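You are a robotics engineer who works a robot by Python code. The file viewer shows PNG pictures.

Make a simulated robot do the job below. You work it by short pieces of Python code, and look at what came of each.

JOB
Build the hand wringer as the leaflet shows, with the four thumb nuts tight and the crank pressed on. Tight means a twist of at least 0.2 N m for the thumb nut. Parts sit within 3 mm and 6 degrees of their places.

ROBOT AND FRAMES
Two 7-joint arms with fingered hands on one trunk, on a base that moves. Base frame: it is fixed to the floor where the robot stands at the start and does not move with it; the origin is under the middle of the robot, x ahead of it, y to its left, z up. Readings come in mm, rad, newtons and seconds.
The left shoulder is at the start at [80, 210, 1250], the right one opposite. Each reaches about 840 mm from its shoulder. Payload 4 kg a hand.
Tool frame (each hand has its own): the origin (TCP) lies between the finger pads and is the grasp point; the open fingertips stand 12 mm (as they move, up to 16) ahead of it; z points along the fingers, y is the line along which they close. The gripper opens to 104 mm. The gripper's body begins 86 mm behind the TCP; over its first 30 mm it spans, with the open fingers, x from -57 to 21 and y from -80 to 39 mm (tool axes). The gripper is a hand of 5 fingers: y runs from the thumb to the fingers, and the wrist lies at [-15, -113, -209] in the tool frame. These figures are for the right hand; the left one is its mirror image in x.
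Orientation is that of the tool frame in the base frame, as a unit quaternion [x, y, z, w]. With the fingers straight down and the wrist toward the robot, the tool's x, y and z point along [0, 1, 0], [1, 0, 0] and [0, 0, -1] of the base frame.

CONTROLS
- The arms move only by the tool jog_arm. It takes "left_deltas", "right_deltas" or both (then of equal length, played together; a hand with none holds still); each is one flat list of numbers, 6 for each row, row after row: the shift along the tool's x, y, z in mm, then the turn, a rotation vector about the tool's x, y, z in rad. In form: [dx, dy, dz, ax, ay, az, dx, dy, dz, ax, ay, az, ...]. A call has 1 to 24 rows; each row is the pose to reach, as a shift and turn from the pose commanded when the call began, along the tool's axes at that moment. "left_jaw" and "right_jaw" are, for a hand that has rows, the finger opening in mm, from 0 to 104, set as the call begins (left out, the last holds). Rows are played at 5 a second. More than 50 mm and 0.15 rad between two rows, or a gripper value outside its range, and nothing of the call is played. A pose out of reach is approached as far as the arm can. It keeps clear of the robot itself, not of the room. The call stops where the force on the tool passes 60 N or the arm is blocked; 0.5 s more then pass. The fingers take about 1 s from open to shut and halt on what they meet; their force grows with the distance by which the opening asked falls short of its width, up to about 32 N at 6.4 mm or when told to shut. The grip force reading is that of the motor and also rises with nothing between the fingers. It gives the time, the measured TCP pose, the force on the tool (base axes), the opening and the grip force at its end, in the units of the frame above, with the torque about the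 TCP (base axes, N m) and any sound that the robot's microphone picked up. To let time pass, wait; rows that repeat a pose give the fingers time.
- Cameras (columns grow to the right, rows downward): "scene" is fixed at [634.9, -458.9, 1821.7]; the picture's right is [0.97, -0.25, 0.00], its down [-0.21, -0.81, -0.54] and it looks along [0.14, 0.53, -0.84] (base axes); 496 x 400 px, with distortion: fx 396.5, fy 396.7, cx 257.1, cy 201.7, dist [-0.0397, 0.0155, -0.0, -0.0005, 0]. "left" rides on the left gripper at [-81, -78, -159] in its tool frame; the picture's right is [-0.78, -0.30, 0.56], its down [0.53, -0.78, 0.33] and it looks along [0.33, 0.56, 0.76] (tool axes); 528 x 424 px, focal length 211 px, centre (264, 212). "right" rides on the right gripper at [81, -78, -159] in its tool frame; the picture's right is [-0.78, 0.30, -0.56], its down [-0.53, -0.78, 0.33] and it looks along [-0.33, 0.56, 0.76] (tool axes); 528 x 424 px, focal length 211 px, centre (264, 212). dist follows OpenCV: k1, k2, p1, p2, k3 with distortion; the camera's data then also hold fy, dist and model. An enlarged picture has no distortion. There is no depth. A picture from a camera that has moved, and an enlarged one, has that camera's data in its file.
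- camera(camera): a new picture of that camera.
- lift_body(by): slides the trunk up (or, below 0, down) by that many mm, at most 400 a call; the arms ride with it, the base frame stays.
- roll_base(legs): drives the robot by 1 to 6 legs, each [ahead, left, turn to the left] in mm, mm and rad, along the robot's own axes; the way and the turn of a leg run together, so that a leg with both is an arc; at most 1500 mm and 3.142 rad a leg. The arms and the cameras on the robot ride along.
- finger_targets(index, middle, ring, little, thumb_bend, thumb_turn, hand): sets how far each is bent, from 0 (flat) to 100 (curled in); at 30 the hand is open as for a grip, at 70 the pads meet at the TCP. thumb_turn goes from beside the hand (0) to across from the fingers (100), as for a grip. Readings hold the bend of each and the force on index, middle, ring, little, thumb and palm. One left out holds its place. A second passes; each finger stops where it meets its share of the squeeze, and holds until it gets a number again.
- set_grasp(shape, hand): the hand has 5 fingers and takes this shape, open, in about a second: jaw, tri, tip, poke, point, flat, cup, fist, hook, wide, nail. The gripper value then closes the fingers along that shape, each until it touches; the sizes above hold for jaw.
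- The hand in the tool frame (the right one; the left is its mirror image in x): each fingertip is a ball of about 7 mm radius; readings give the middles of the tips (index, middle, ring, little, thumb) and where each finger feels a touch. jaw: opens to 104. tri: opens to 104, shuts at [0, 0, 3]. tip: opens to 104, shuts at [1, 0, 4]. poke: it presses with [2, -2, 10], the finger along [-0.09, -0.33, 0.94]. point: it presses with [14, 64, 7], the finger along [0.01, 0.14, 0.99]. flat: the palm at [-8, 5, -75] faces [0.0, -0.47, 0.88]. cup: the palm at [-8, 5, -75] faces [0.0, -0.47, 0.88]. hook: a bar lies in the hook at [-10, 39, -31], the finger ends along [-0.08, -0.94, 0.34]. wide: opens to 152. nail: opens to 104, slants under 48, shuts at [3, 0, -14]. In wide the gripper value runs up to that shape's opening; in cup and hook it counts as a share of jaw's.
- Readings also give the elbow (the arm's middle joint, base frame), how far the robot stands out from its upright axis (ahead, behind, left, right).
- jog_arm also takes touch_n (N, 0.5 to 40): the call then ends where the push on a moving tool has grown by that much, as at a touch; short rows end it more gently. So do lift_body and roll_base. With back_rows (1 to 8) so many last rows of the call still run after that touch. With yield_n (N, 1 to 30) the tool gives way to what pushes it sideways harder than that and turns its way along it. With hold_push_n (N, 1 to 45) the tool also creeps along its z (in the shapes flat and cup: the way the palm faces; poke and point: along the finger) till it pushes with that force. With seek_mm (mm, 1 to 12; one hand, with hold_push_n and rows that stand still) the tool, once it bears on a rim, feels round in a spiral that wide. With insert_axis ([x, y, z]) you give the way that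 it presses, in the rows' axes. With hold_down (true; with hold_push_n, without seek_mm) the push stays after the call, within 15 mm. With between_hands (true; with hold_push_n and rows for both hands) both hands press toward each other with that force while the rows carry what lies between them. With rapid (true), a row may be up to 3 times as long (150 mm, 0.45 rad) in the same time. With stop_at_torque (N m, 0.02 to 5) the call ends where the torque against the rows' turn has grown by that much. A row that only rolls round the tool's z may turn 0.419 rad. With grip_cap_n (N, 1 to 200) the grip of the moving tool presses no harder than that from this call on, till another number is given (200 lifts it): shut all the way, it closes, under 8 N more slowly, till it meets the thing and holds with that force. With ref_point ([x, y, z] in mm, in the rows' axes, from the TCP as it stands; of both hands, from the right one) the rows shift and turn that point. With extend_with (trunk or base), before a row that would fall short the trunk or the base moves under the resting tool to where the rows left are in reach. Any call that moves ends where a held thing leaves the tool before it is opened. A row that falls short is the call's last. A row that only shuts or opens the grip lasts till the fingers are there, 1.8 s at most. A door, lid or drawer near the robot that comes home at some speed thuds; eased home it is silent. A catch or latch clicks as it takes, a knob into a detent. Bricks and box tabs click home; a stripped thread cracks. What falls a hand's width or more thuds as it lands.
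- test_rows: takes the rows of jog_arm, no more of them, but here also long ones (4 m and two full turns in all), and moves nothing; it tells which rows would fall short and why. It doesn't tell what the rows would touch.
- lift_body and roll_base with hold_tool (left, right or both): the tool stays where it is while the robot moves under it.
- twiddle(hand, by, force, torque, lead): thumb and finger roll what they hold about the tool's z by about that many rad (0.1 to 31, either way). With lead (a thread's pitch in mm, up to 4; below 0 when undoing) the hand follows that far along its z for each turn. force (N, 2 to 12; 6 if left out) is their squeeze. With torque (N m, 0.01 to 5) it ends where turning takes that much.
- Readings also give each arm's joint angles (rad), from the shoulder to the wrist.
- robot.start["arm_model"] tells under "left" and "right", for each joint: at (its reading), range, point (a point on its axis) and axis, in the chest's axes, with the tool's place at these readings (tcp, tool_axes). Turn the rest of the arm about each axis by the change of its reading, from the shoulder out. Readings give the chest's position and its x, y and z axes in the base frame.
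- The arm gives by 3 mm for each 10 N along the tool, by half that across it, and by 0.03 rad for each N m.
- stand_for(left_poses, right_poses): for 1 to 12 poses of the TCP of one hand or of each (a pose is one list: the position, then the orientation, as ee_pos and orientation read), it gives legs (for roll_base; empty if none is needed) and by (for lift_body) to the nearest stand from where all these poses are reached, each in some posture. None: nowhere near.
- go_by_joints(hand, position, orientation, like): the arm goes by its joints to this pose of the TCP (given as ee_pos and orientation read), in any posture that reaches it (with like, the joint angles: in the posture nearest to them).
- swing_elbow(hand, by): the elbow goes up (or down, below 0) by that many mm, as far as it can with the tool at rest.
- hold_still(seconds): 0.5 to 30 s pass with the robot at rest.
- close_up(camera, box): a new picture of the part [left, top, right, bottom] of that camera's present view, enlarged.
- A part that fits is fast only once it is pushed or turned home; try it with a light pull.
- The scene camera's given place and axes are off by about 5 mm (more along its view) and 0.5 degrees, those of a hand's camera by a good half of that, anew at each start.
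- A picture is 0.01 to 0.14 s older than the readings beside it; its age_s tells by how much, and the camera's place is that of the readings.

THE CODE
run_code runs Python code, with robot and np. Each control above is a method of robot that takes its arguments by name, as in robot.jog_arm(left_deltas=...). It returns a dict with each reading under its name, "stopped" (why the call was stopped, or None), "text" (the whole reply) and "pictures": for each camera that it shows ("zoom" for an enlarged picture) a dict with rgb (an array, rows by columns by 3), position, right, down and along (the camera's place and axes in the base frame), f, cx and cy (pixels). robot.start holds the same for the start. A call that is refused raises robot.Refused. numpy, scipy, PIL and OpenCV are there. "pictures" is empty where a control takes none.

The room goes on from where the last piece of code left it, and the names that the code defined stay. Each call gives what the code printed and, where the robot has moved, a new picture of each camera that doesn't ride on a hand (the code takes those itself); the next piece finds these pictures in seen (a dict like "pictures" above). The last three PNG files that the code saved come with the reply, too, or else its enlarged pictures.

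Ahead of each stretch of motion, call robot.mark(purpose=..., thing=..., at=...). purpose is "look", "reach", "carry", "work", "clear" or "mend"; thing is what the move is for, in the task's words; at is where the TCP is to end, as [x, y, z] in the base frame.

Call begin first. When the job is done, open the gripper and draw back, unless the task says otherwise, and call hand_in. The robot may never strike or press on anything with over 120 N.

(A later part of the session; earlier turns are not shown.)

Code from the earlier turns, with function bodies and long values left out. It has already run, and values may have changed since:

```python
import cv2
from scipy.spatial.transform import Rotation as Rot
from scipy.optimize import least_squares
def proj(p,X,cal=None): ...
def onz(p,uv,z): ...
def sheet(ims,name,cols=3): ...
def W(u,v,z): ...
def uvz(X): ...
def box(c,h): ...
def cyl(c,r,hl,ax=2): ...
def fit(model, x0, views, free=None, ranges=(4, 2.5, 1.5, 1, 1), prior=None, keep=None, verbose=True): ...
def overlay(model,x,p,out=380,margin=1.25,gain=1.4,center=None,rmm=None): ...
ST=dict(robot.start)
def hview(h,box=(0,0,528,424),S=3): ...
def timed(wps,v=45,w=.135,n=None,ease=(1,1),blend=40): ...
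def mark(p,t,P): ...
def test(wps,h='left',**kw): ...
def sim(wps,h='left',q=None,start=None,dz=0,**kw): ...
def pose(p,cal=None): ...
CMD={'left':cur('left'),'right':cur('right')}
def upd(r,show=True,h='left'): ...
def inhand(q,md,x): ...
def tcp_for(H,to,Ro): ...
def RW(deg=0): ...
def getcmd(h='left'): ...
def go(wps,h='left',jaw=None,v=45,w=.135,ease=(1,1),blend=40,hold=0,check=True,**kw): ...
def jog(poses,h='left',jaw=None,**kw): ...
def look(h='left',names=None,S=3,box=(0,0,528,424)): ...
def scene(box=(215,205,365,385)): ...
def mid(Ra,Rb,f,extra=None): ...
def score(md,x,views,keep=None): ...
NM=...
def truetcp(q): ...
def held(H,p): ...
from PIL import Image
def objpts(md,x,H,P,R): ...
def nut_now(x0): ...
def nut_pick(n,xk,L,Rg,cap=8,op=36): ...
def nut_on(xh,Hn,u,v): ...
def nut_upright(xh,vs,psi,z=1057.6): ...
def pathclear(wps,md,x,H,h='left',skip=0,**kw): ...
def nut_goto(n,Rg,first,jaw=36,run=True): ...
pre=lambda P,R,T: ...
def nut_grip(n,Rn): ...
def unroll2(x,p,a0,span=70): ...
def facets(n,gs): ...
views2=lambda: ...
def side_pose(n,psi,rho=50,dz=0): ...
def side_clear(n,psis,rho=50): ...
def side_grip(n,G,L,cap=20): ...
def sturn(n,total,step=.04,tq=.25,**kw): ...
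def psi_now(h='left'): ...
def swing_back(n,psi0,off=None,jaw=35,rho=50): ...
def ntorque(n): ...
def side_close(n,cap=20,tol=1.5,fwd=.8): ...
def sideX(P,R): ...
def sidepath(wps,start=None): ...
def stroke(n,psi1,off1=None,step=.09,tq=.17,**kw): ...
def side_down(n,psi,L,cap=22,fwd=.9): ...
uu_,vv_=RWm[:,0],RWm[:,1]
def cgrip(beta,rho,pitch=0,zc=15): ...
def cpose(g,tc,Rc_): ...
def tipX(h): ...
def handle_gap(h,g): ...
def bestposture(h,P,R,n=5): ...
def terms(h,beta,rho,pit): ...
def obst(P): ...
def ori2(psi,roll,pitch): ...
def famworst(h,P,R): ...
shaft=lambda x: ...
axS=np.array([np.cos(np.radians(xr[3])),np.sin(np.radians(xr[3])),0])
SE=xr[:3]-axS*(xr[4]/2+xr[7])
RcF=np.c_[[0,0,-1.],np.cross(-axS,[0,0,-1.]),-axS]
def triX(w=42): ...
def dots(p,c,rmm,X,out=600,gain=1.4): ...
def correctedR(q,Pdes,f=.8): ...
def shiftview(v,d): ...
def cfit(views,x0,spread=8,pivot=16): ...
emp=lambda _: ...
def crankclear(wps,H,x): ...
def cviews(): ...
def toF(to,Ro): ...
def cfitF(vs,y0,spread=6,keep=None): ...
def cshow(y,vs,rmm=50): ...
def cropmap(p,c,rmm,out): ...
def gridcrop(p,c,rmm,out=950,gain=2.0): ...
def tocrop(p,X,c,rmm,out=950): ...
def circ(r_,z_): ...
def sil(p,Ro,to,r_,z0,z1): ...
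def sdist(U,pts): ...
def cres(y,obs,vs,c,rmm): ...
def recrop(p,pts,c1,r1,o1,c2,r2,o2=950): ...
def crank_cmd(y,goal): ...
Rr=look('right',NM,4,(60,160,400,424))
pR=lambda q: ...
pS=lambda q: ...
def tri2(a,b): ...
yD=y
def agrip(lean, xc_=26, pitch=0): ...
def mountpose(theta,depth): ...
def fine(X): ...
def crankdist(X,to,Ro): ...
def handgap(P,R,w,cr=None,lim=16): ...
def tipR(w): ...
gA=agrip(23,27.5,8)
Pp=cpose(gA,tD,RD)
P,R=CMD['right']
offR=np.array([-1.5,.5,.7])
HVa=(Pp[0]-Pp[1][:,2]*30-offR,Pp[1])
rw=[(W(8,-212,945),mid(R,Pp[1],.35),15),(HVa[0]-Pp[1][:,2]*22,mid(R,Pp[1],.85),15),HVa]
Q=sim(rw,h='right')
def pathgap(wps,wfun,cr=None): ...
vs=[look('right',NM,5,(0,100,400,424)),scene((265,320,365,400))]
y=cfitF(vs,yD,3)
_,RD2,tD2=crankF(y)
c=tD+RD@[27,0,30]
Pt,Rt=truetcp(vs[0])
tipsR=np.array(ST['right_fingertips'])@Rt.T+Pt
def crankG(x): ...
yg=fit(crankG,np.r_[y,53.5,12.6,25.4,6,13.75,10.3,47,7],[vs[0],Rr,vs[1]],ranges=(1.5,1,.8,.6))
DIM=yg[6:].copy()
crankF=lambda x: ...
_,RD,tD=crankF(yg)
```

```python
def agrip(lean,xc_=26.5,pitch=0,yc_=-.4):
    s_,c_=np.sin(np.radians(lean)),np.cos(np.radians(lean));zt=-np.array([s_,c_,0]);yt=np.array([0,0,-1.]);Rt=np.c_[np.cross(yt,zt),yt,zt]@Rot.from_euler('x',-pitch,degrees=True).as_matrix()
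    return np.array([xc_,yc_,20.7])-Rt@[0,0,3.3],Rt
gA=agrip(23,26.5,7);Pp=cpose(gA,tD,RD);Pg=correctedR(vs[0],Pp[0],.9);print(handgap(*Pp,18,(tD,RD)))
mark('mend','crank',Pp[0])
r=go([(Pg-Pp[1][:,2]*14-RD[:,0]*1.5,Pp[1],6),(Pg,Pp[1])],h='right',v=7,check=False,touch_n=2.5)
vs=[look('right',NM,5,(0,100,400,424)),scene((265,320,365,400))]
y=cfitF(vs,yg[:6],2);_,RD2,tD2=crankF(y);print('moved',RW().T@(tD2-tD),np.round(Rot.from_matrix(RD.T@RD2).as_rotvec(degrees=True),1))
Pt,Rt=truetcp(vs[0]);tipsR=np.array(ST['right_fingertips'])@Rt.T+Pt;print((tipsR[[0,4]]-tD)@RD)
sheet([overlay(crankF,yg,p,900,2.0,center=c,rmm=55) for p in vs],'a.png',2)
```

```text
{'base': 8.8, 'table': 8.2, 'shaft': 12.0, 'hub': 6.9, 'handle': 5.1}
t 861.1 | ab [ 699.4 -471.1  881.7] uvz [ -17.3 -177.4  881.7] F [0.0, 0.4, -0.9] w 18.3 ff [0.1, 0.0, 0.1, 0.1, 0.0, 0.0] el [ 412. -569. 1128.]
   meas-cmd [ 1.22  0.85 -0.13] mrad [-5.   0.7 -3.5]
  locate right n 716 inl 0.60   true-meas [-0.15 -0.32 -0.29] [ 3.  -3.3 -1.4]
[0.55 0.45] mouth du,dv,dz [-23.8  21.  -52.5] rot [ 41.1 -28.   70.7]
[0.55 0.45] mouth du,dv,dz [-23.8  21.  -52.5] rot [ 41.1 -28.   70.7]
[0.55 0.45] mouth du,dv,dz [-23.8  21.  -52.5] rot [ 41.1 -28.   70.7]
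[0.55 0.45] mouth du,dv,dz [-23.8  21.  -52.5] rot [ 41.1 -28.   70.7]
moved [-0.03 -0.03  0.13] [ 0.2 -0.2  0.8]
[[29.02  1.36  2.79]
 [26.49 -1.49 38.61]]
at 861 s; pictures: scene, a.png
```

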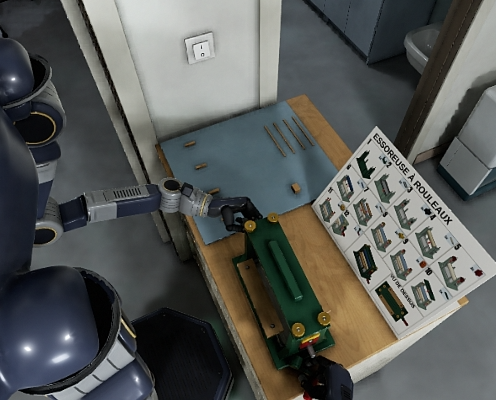

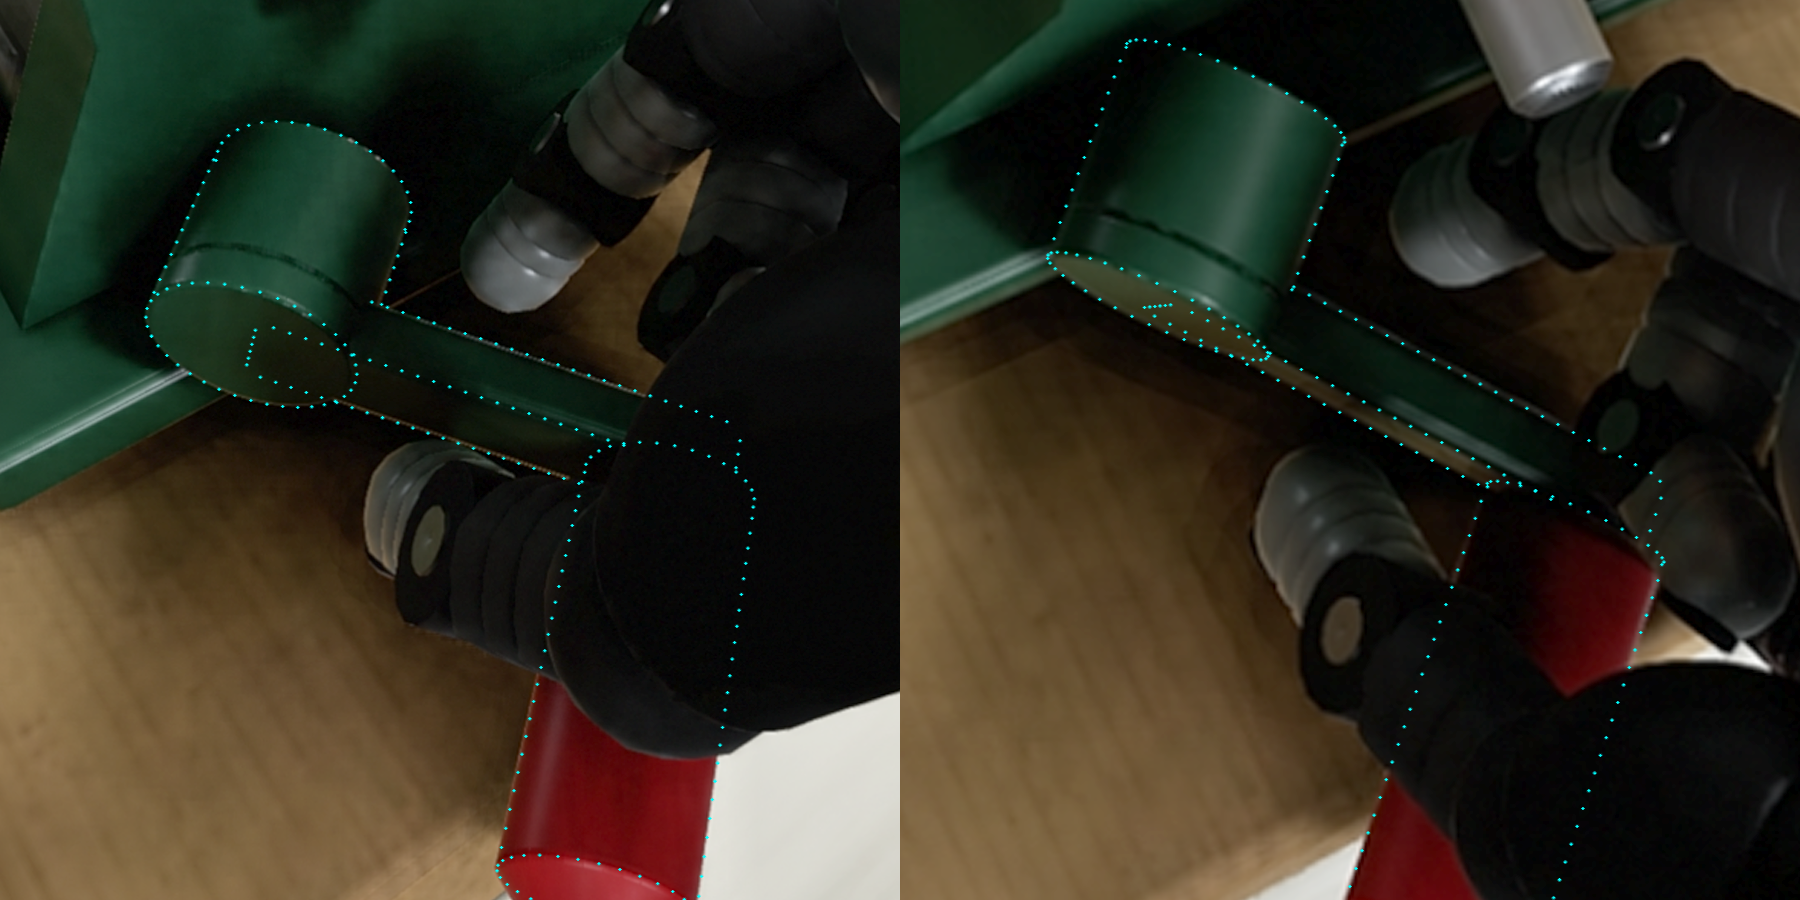

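```python
P,R=CMD['right'];r=jog([(P,R),(P,R)],h='right',jaw=0,grip_cap_n=15)
print(ST['right_fingertips'][0],ST['right_fingertips'][4],ST['right_touch'],ST['right_wrist_torque'])
ff=ST['right_finger forces']
if min(ff[0],ff[4])>6:
    d=RW()@np.array([.42,-.3,.86]);mark('mend','crank',P+d*22)
    r=jog([(P+d*s_,R) for s_ in(2,6,12,18,22)],h='right')
    print(ST['right_fingertips'][0],ST['right_fingertips'][4],ST['right_touch'],ST['right_wrist_torque'])
Hn=inhand(vs[0],crankF,yg[:6])
vs=[look('right',NM,5,(0,100,400,424)),scene((265,320,365,400))]
y0=toF(*held(Hn,vs[0]));y=cfitF(vs,y0,6);Hn2=inhand(vs[0],crankF,y);print('in-hand change',np.round(Rot.from_matrix(Hn[1].T@Hn2[1]).as_rotvec(degrees=True),1),'pinch at',Hn2[1].T@(np.array([0,0,3.3])-Hn2[0]))
c=y[:3]+crankF(y)[1]@[27,0,30];sheet([overlay(crankF,y,p,900,2.0,center=c,rmm=55) for p in vs],'a.png',2)
```

```text
t 862.8 | ab [ 697.5 -471.2  882.5] uvz [ -19.1 -177.5  882.5] F [-0.8, 0.0, -0.5] w 3.1 ff [13.9, 0.0, 0.0, 0.1, 14.2, 0.1] el [ 412. -569. 1128.]
[1.7, 7.5, 3.8] [0.7, -9.8, 1.9] [[1.1, 3.3, 4.0], None, None, None, [-0.5, -5.1, 2.8]] [0.0, 0.03, -0.02]
t 864.3 | ab [ 708.8 -477.8  901.2] uvz [  -7.4 -183.4  901.2] F [-1.3, 0.1, -0.6] w 3.1 ff [13.8, 0.0, 0.0, 0.1, 13.9, 0.0] el [ 413. -580. 1134.]
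[1.7, 7.5, 3.8] [0.7, -9.8, 1.9] [[1.5, 3.0, 3.5], None, None, None, [0.0, -5.2, 3.3]] [0.01, 0.0, 0.01]
  locate right n 877 inl 0.56   true-meas [-1.03  0.42 -0.87] [ 4.4 -2.7  0.1]
[0.51 0.47] mouth du,dv,dz [-14.6  15.3 -31.5] rot [ 41.7 -24.1  69.7]
[0.51 0.47] mouth du,dv,dz [-14.6  15.3 -31.4] rot [ 41.7 -23.7  69.5]
[0.51 0.47] mouth du,dv,dz [-14.6  15.3 -31.5] rot [ 41.6 -24.   69.6]
[0.51 0.47] mouth du,dv,dz [-14.6  15.3 -31.5] rot [ 41.6 -24.1  69.7]
in-hand change [ 2.   2.  -1.5] pinch at [26.98 -1.08 20.97]
at 864 s; pictures: scene, a.png
```

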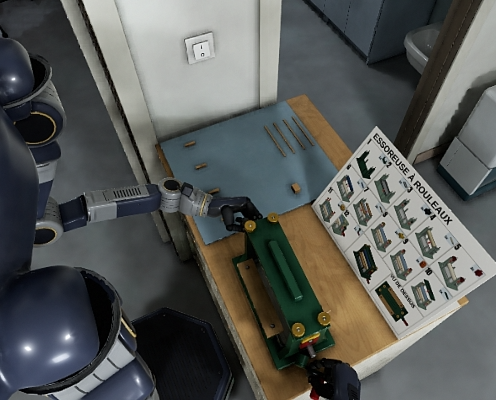

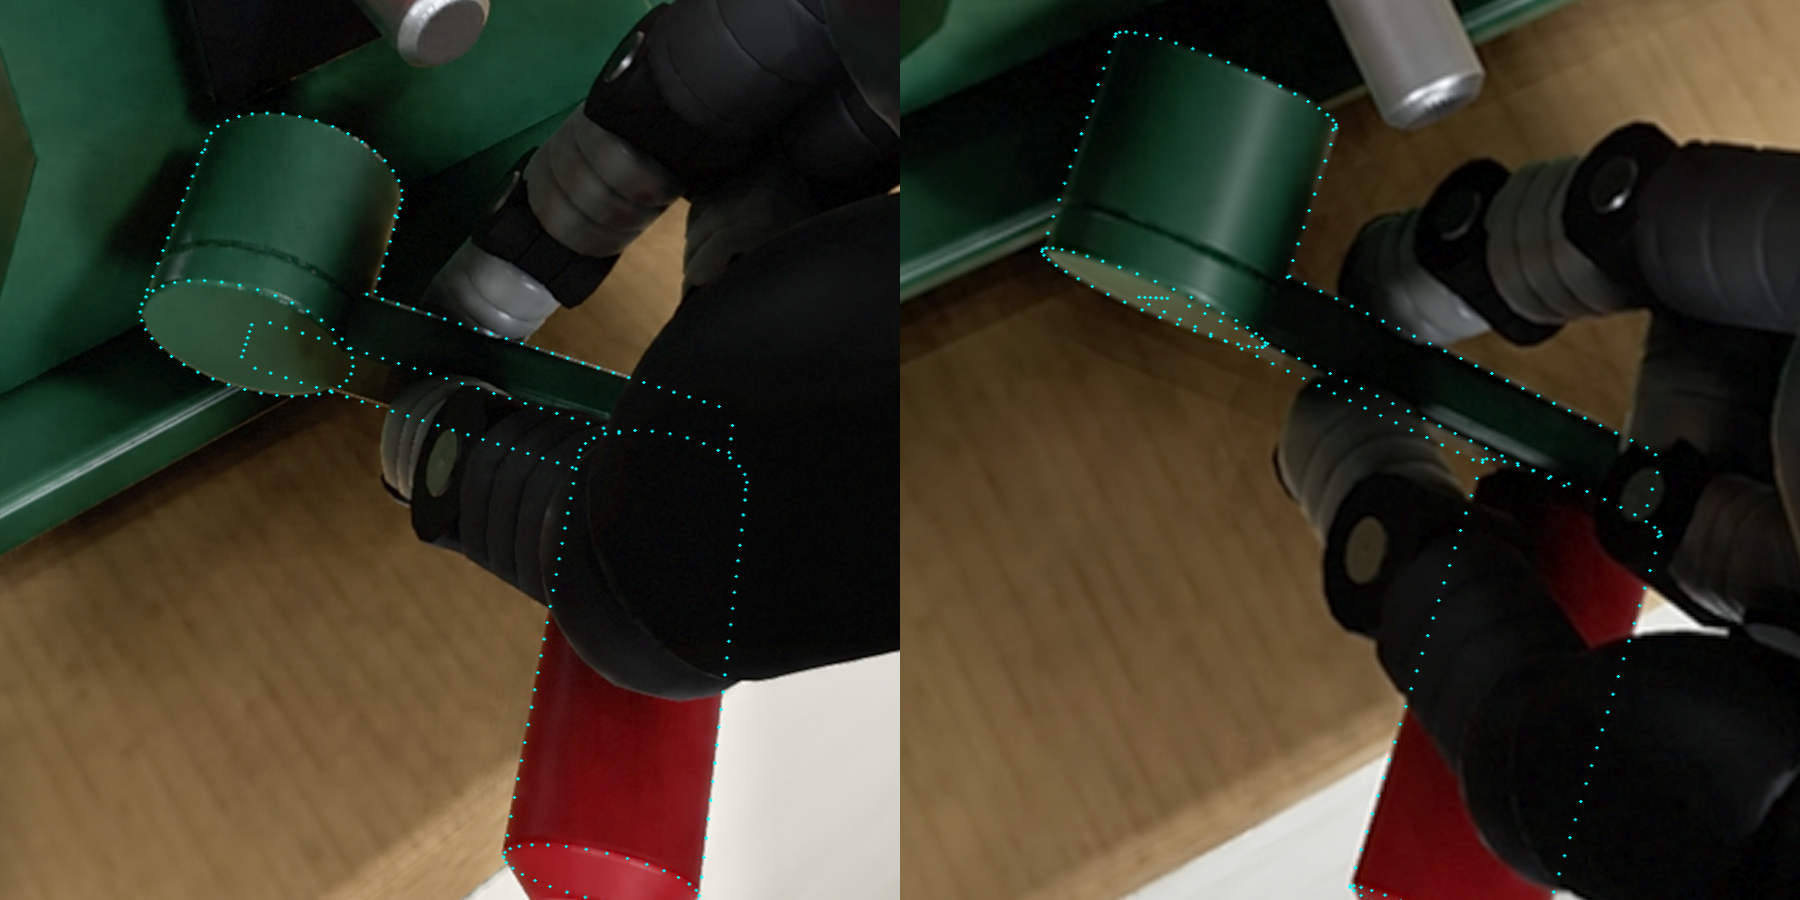

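```python
Hn=Hn2;yc=y;off=truetcp(vs[0])[0]-CMD['right'][0];print(off)
tM,RM=mountpose(8,-5);TM=tcp_for(Hn,tM,RM);Rc1=crankF(yc)[1]
T1=tcp_for(Hn,W(-3,-168,916),mid(Rc1,RM,.55));T2=tcp_for(Hn,W(1,-174,935),mid(Rc1,RM,.95))
rw=[(T1[0]-off,T1[1],8),(T2[0]-off,T2[1],5),(TM[0]-off,TM[1])]
Q=sim(rw,h='right');print(np.round(Q[-1],2));g1=pathgap(rw,lambda s:7)
out={}
for P_,R_ in timed([CMD['right']]+rw,v=2,w=.02):
    for k,v in fine(objpts(crankF,yc,Hn,P_+off,R_)).items(): out[k]=min(out.get(k,99),round(float(v.min()),1))
print(out)
for d in(8,11): print(d,handgap(*tcp_for(Hn,*mountpose(8,d)),7,lim=12))
rt=test(rw+[(TM[0]-off+axS*17,TM[1])],h='right')
if g1>3 and min(out.values())>3 and 'short' not in rt['text']:
    mark('carry','crank',TM[0]);r=go(rw,h='right',v=10,w=.08)
    print(ST['right_fingertips'][0],ST['right_fingertips'][4],ST['right_joint angles'],ST['chest position'],ST['left_ft_force'])
    def cmeasure(Hn,spread=3):
        vs=[look('right',NM,6,(60,130,380,400)),scene((275,315,365,400))]
        y0=toF(*held(Hn,vs[0]));y=cfitF(vs,y0,spread);H2=inhand(vs[0],crankF,y);_,Ro,to=crankF(y)
        print('in-hand change',np.round(Rot.from_matrix(Hn[1].T@H2[1]).as_rotvec(degrees=True),1),'pinch at',H2[1].T@(np.array([0,0,3.3])-H2[0]),'| mouth',RW().T@(to-SE),'axis u,z deg',np.degrees(RW().T@(-Ro[:,2]-axS))[[0,2]],'theta',np.degrees(np.arctan2(-Ro[2,0],Ro[:,0]@uu_)))
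        c=to+Ro@[15,0,15];mdl=lambda _:([cyl((0,0,-12),5.9,12)],RcF,SE)
        ims=[]
        for p in vs:
            a=overlay(crankF,y,p,900,2.0,center=c,rmm=48);b=overlay(mdl,None,p,900,2.0,center=c,rmm=48);e=overlay(emp,None,p,900,2.0,center=c,rmm=48);a[np.abs(b.astype(int)-e).sum(2)>60]=(255,120,255);ims.append(a)
        sheet(ims,'a.png',2);return y,vs,H2
    yc,vs,Hn=cmeasure(Hn)
```

```text
[ 0.73  1.89 -0.43]
  right clear: {} mg 0.25(j6,row 8) end 0.25 el [ 558. -583. 1202.]
[ 0.8   1.03 -1.36  0.55  1.78 -1.76 -1.55]
{'shaft': (12.5, 0.0), 'upr': (19.0, 0.98)}
{'upr': 7.1, 'gus': 7.5, 'blk': 3.1, 'plate': 80.5, 'nut': 95.4, 'base': 21.6, 'table': 18.4, 'shaft': 5.7, 'bshaft': 37.0}
8 {'upr': 4.3, 'blk': 11.0}
11 {'upr': 1.4, 'blk': 8.7}
9 rows: every row is in reach
  right clear: {} mg 0.25(j6,row 12) end 0.25 el [ 558. -583. 1202.]
t 867.4 | ab [ 743.6 -487.7  939.4] uvz [  27.9 -191.1  939.4] F [0.0, 0.2, -0.5] w 3.1 ff [13.8, 0.1, 0.0, 0.0, 13.8, 0.1] el [ 554. -580. 1202.]
   meas-cmd [-0.78  1.01  0.37] mrad [ 3.1  1.6 -2.4]
[1.7, 7.5, 3.8] [0.7, -9.8, 1.9] [0.792, 1.021, -1.337, 0.531, 1.763, -1.758, -1.56] [343.0, -109.7, 1364.7] [0.3, 3.2, -0.3]
  locate right n 660 inl 0.48   true-meas [ 1.83  0.01 -1.96] [ 3.5 -4.9 -1.3]
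[0.43 0.45] mouth du,dv,dz [ 0.6 -6.4  0.7] rot [ 2.9  2.3 83.1]
[0.43 0.45] mouth du,dv,dz [ 0.6 -6.4  0.7] rot [ 2.8  2.2 82.9]
[0.43 0.45] mouth du,dv,dz [ 0.6 -6.4  0.7] rot [ 2.8  2.2 82.9]
[0.42 0.45] mouth du,dv,dz [ 0.5 -6.3  0.6] rot [ 3.6  2.7 84.5]
in-hand change [ 3.  -0.   0.9] pinch at [26.94 -2.31 20.5 ] | mouth [ 0.55 -6.42  0.72] axis u,z deg [0.63 3.32] theta 6.894299434285326
at 867 s; pictures: scene, a.png
```

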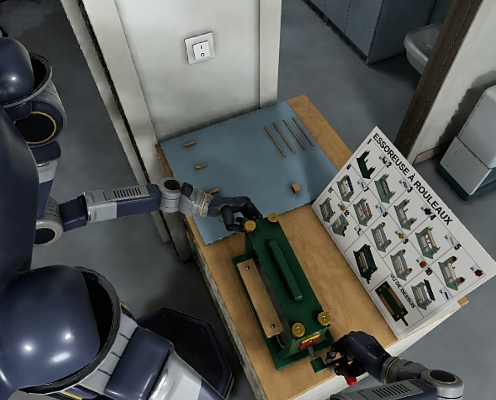

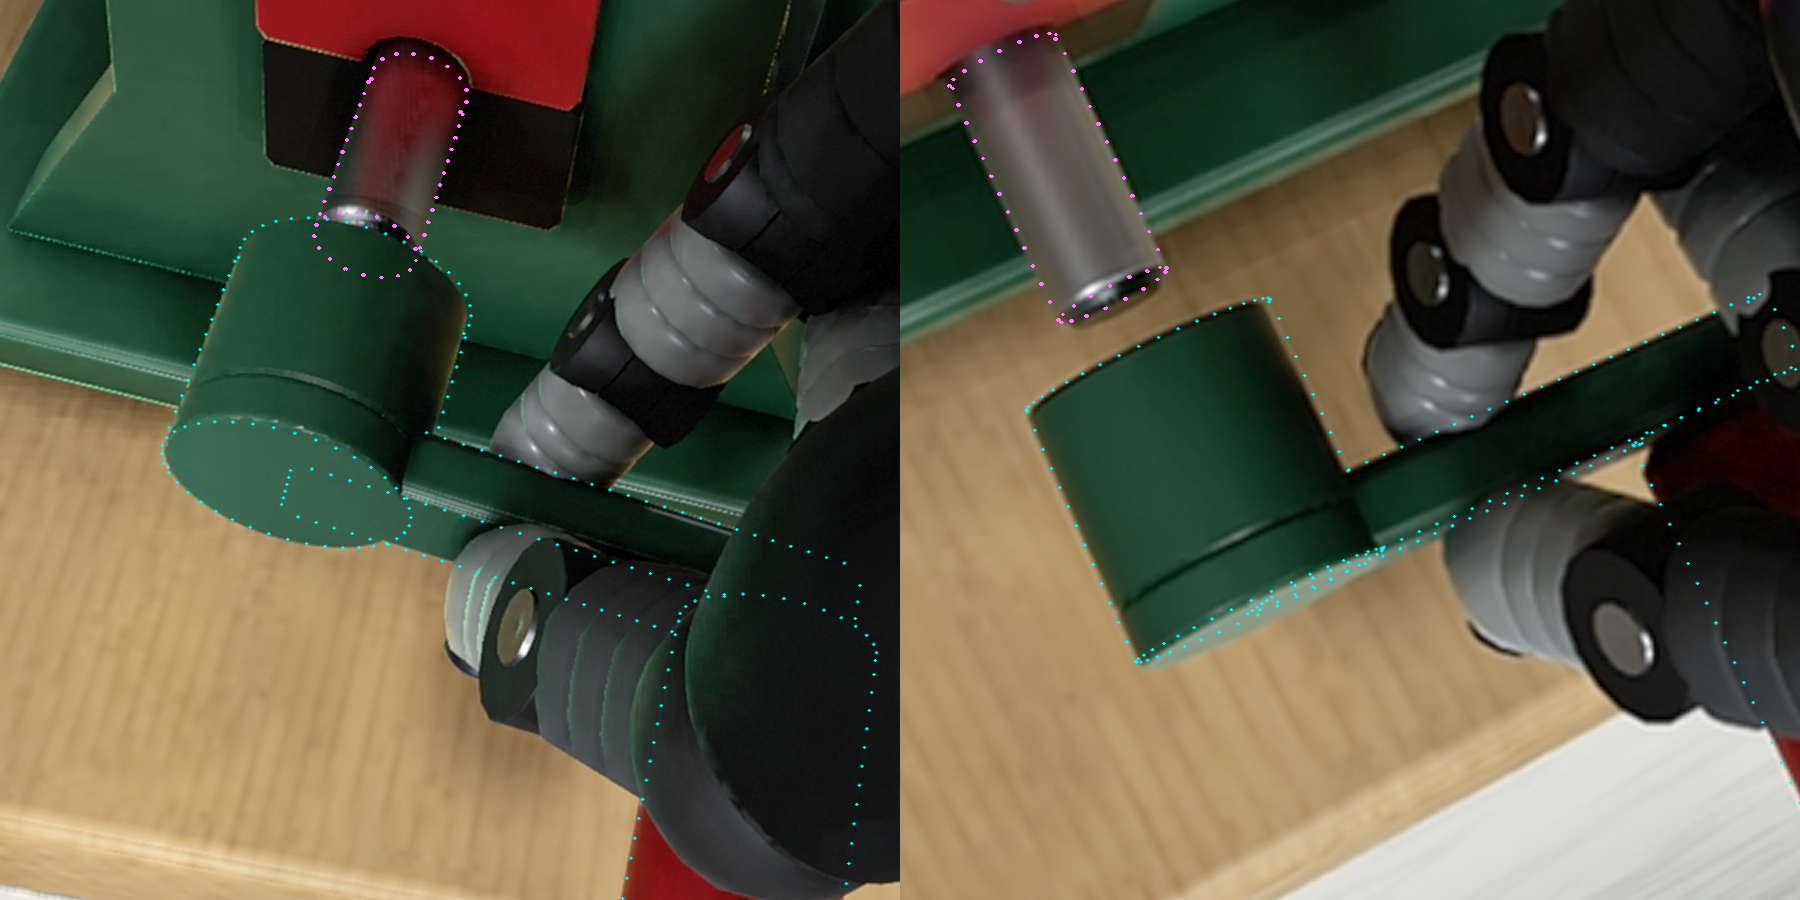

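```python
cc=yc[:3]-axS*8
sheet([gridcrop(p,cc,26,950,2.3) for p in vs],'a.png',2)
```

```text
at 867 s; pictures: a.png
```

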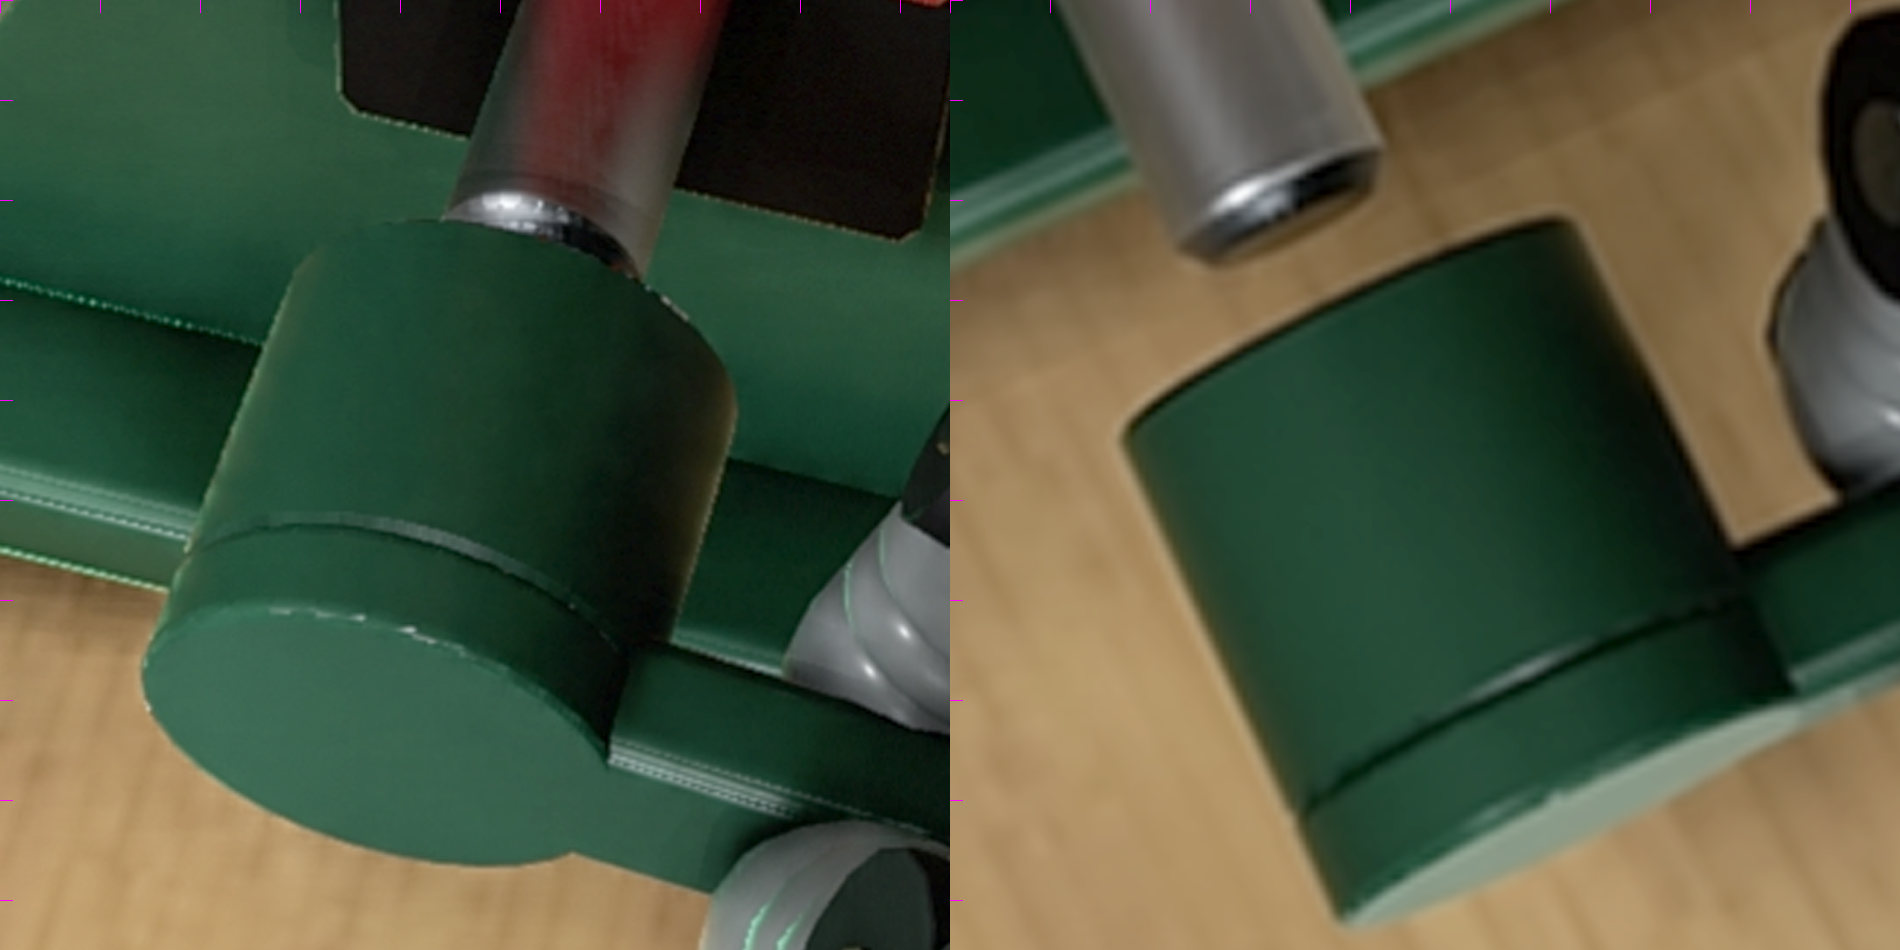

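```python
obsC=[dict(m=[(318,243),(360,226),(410,219),(470,223),(540,237),(610,266),(670,302),(710,345),(733,390)],s=[(290,282),(250,378),(205,492),(165,600),(730,440),(705,530),(680,620)],
 g=[(225,534),(280,520),(340,519),(410,532),(480,555),(550,590),(600,625)],
 t=[(160,648),(200,618),(270,607),(350,616),(430,637),(500,670),(560,713),(146,700),(175,745),(230,792),(310,833),(400,858),(490,866),(560,857)],
 S=[(520,0),(487,92),(452,200),(725,0),(690,120),(655,240)],E=[(475,195),(520,191),(570,205),(615,240)]),
 dict(m=[(178,422),(220,388),(300,340),(400,290),(500,248),(580,220)],s=[(180,460),(250,605),(320,755),(385,905),(640,245),(710,390),(780,530)],
 g=[(375,800),(450,745),(550,693),(650,645),(750,610)],t=[(410,910),(490,858),(600,802),(720,748),(820,712),(470,905),(560,868),(660,822),(760,768)],
 S=[(110,0),(165,120),(222,238),(365,0),(400,80),(428,140)],E=[(250,225),(300,186),(370,156)])]
y=np.r_[yc[:6],12.9,25,19.5,12.6,0,0,0,0]
def cres2(y): 
    return np.r_[cres(y,obsC,vs,cc,26),(Rot.from_matrix(crankF(yc)[1].T@crankF(y)[1]).as_rotvec(degrees=True)[2])*1.0]
s=least_squares(cres2,y,loss='soft_l1',f_scale=.2,x_scale=np.r_[np.ones(10),np.full(4,15)]);y=s.x;_,Ro,to=crankF(y)
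print('mouth',np.round(RW().T@(to-SE),2),'axis u,z deg',np.degrees(RW().T@(-Ro[:,2]-axS))[[0,2]],y[6:10],y[10:]/18.3,'rms',np.sqrt(np.mean(s.fun**2)))
print(np.round(np.sqrt(np.diag(np.linalg.inv(s.jac.T@s.jac)))*.2,2));yM=y.copy()
H2=inhand(vs[0],crankF,y[:6]);print(H2[1].T@(np.array([0,0,3.3])-H2[0]))
```

```text
mouth [ 0.46 -5.24  0.23] axis u,z deg [-0.02  0.8 ] [12.83 25.32 19.9  13.75] [-0.37  0.48  0.46  1.12] rms 0.1598237806672968
[0.1  0.17 0.32 0.29 0.32 0.2  0.06 0.11 0.11 0.4  1.55 2.   1.92 2.24]
[26.85 -2.72 21.72]
at 867 s; pictures: none, as the robot has not moved
```

```python
Hn=H2;P,R=CMD['right'];cor=-uu_*.45-np.array([0,0,.2]);Pstart=P.copy()
mark('work','crank',P+axS*15)
r=jog([(P+cor*min(1,d/2.5)+axS*d,R) for d in(1.2,2.8,4.2,5.4,6.6,7.8,9,10.3,11.6,13,14.2,15.2)],h='right',touch_n=3.5)
print(RW().T@(CMD['right'][0]-Pstart),RW().T@np.array(ST['right_ft_force']),ST['right_wrist_torque'],ST['right_touch'],ST['right_fingertips'][0],ST['right_fingertips'][4],ST['left_ft_force'])
yc,vs,Hn3=cmeasure(Hn,2)
```

```text
t 870.1 | ab [ 745.2 -473.6  938.7] uvz [  28.7 -177.   938.7] F [0.0, 0.4, -0.7] w 3.0 ff [13.7, 0.1, 0.0, 0.0, 13.9, 0.0] el [ 553. -583. 1205.]
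[-0.5 15.2 -0.2] [ 0.05  0.4  -0.7 ] [-0.02, 0.0, 0.02] [[0.8, 3.0, 3.9], None, None, None, [0.8, -5.1, 3.2]] [1.7, 7.5, 3.8] [0.7, -9.8, 1.9] [-0.3, 1.5, 0.0]
  locate right n 640 inl 0.48   true-meas [ 1.21  1.54 -1.2 ] [ 4.  -5.8 -2. ]
[0.42 0.42] mouth du,dv,dz [0.6 9.1 0.8] rot [ 3.1  2.7 83.8]
[0.43 0.41] mouth du,dv,dz [0.6 9.2 0.6] rot [ 3.3  2.9 84.1]
[0.42 0.42] mouth du,dv,dz [0.6 9.1 0.8] rot [ 3.   2.5 83.8]
[0.44 0.4 ] mouth du,dv,dz [0.5 9.2 0.7] rot [ 2.9  2.8 83.6]
in-hand change [ 2.9 -0.1  0.7] pinch at [27.12 -2.48 20.44] | mouth [0.63 9.14 0.76] axis u,z deg [0.46 3.68] theta 6.148882069135046
at 870 s; pictures: scene, a.png
```

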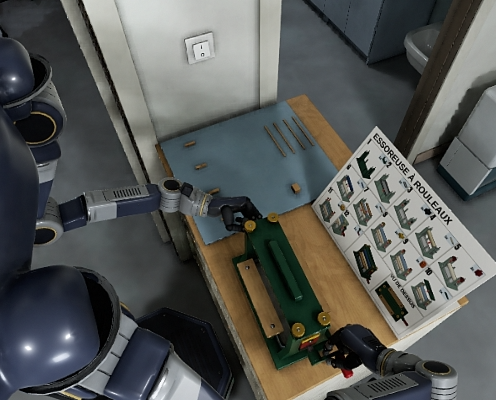

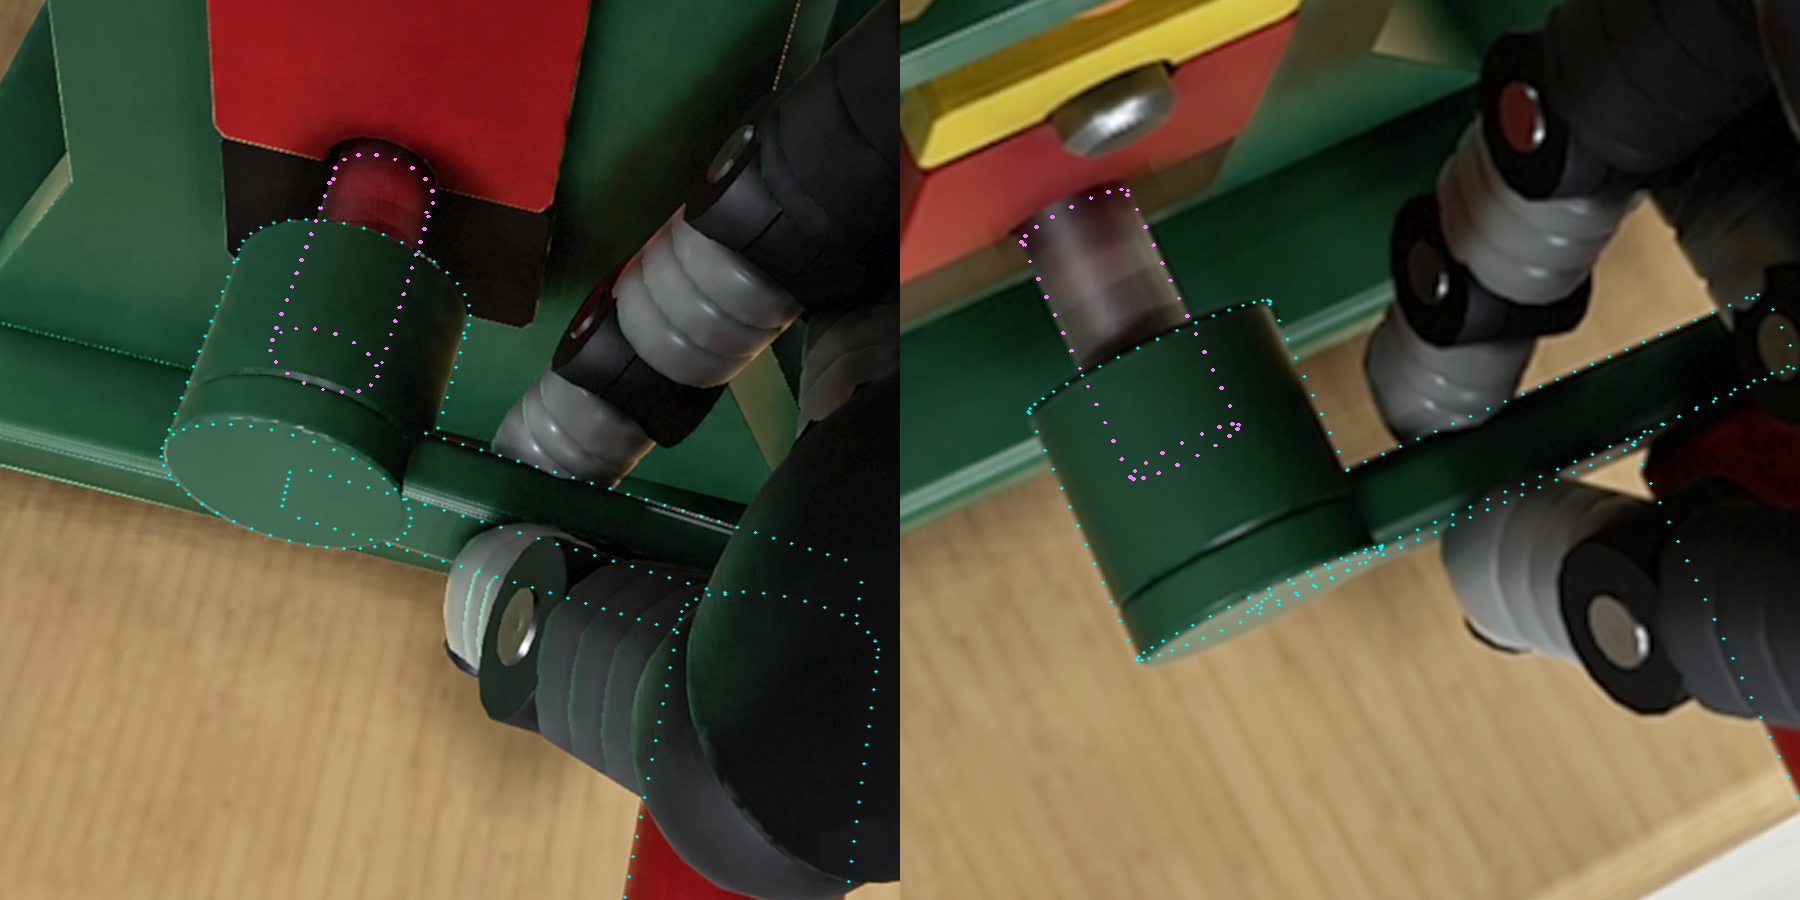

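```python
_,Ro,to=crankF(yc);c=to+Ro@[15,0,15]
def uncrop2(p,q,c,rmm,out): return (np.array(q,float)-out/2)*2*rmm*p['f']/np.linalg.norm(pose(p)[0]-c)/out+proj(p,c)
def tri3(vs,qs):
    (C1,d1),(C2,d2)=[(pose(p)[0],(onz(p,q,900)-pose(p)[0])) for p,q in zip(vs,qs)]
    t=np.linalg.lstsq(np.c_[d1,-d2],C2-C1,rcond=None)[0];return (C1+t[0]*d1+C2+t[1]*d2)/2,np.linalg.norm(C1+t[0]*d1-C2-t[1]*d2)
Pt,Rt=truetcp(vs[0])
for nm,a,b in(('PIP',(735,152),(623,115)),('DIP',(583,318),(528,270)),('thumbIP',(516,628),(720,635))):
    X,e=tri3(vs,[uncrop2(vs[0],a,c,48,900),uncrop2(vs[1],b,c,48,900)]);print(nm,uvz(X),round(e,1),Rt.T@(X-Pt))
print(RW().T@Rt,uvz(Pt),handgap(Pt,Rt,5,lim=12))
Image.fromarray(cv2.resize(scene((290,315,390,400))['rgb'],None,fx=2,fy=2,interpolation=cv2.INTER_CUBIC)).save('a.png')
Image.fromarray((255*(hview('right',(150,60,400,280),5)['rgb']/255.)**(1/1.4)).astype(np.uint8)).save('b.png')
```

```text
PIP [  37.19 -154.66  978.86] 0.1 [ 14.76  24.59 -37.14]
DIP [  27.43 -160.47  954.95] 0.9 [ 11.45  16.11 -12.29]
thumbIP [  27.84 -197.58  960.66] 0.1 [ 12.14 -20.26 -21.58]
[[-0.87  0.09 -0.48]
 [ 0.05  0.99  0.11]
 [ 0.48  0.08 -0.87]] [  30.06 -175.62  937.49] {'upr': 3.4, 'blk': 10.8}
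at 870 s; pictures: a.png, b.png
```

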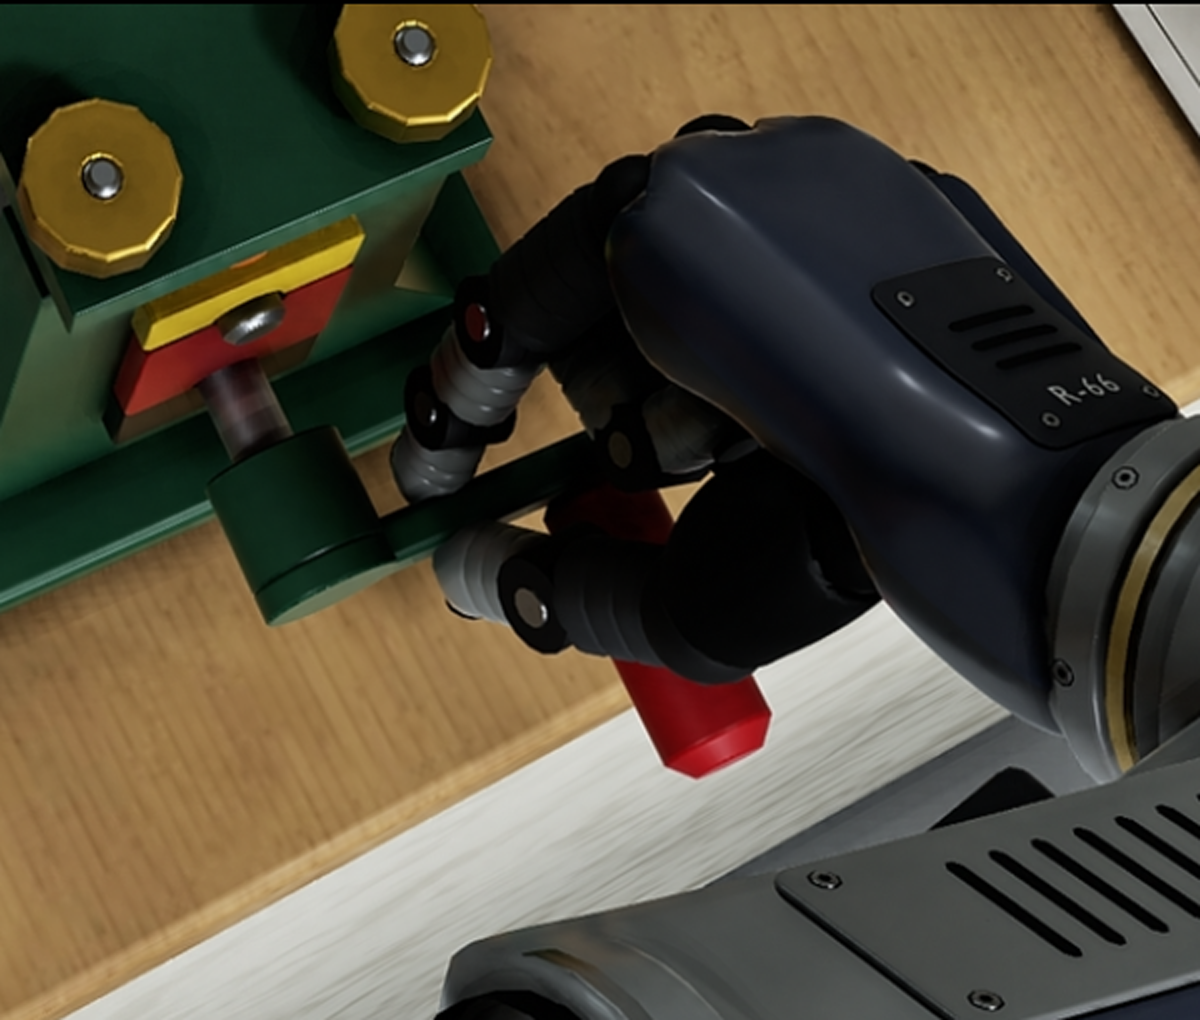

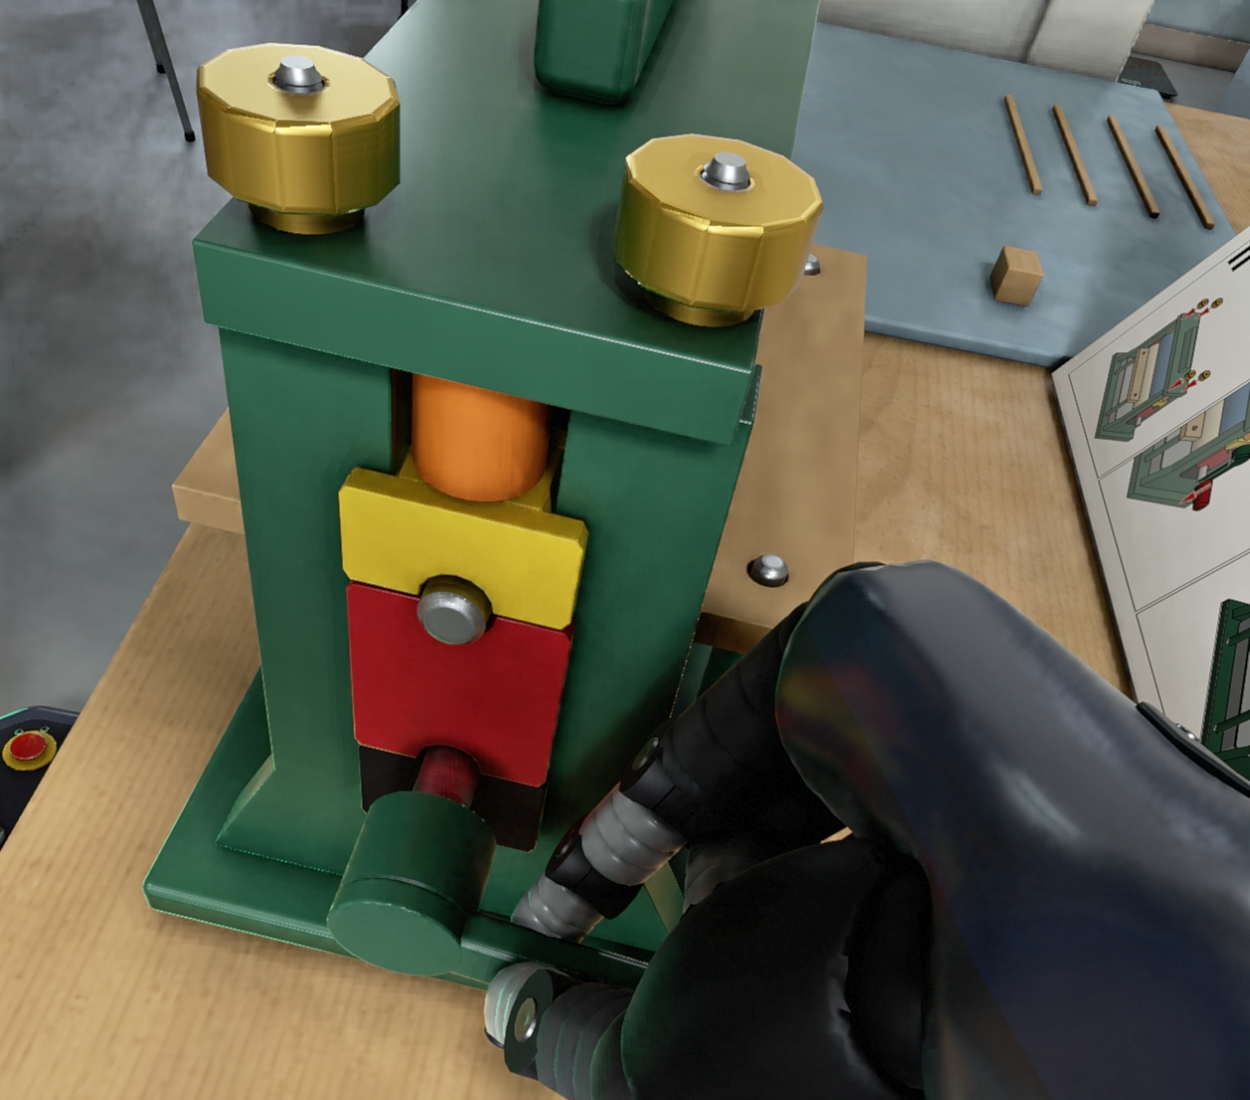

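```python
P,R=CMD['right']
mark('work','crank',P+axS*6.5)
r=jog([(P+axS*d,R) for d in(.9,1.8,2.7,3.6,4.5,5.4,6.3)],h='right',touch_n=2)
print(RW().T@(CMD['right'][0]-Pstart),RW().T@np.array(ST['right_ft_force']),ST['right_wrist_torque'],ST['right_touch'],ST['right_fingertips'][0],ST['right_fingertips'][4],ST['left_ft_force'])
yc,vs,Hn3=cmeasure(Hn,2)
```

```text
t 872.0 | ab [ 745.4 -466.2  938.5] uvz [  28.4 -169.6  938.5] F [-0.4, 0.1, -1.1] w 3.0 ff [13.9, 0.0, 0.0, 0.0, 13.9, 0.0] el [ 556. -579. 1203.]
[-0.53 21.5  -0.2 ] [-0.38  0.15 -1.1 ] [0.01, 0.06, -0.05] [[1.0, 2.7, 3.4], None, None, None, [-0.3, -5.2, 3.2]] [1.7, 7.5, 3.8] [0.7, -9.8, 1.9] [-0.2, 1.6, 0.3]
  locate right n 631 inl 0.46   true-meas [ 1.77  0.06 -1.91] [ 4.3 -7.1 -0.5]
[0.39 0.53] mouth du,dv,dz [ 0.4 14.4  0.8] rot [ 0.9  1.7 80.1]
[0.39 0.52] mouth du,dv,dz [ 0.3 14.4  0.7] rot [ 0.9  1.6 80.2]
[0.39 0.52] mouth du,dv,dz [ 0.4 14.4  0.8] rot [ 1.2  1.9 80.2]
[0.39 0.51] mouth du,dv,dz [ 0.4 14.5  0.9] rot [ 1.3  2.  80.2]
in-hand change [ 0.9  0.5 -3.1] pinch at [27.51 -2.28 20.05] | mouth [ 0.4  14.41  0.79] axis u,z deg [-0.35  1.75] theta 9.91480645164984
at 872 s; pictures: scene, a.png
```

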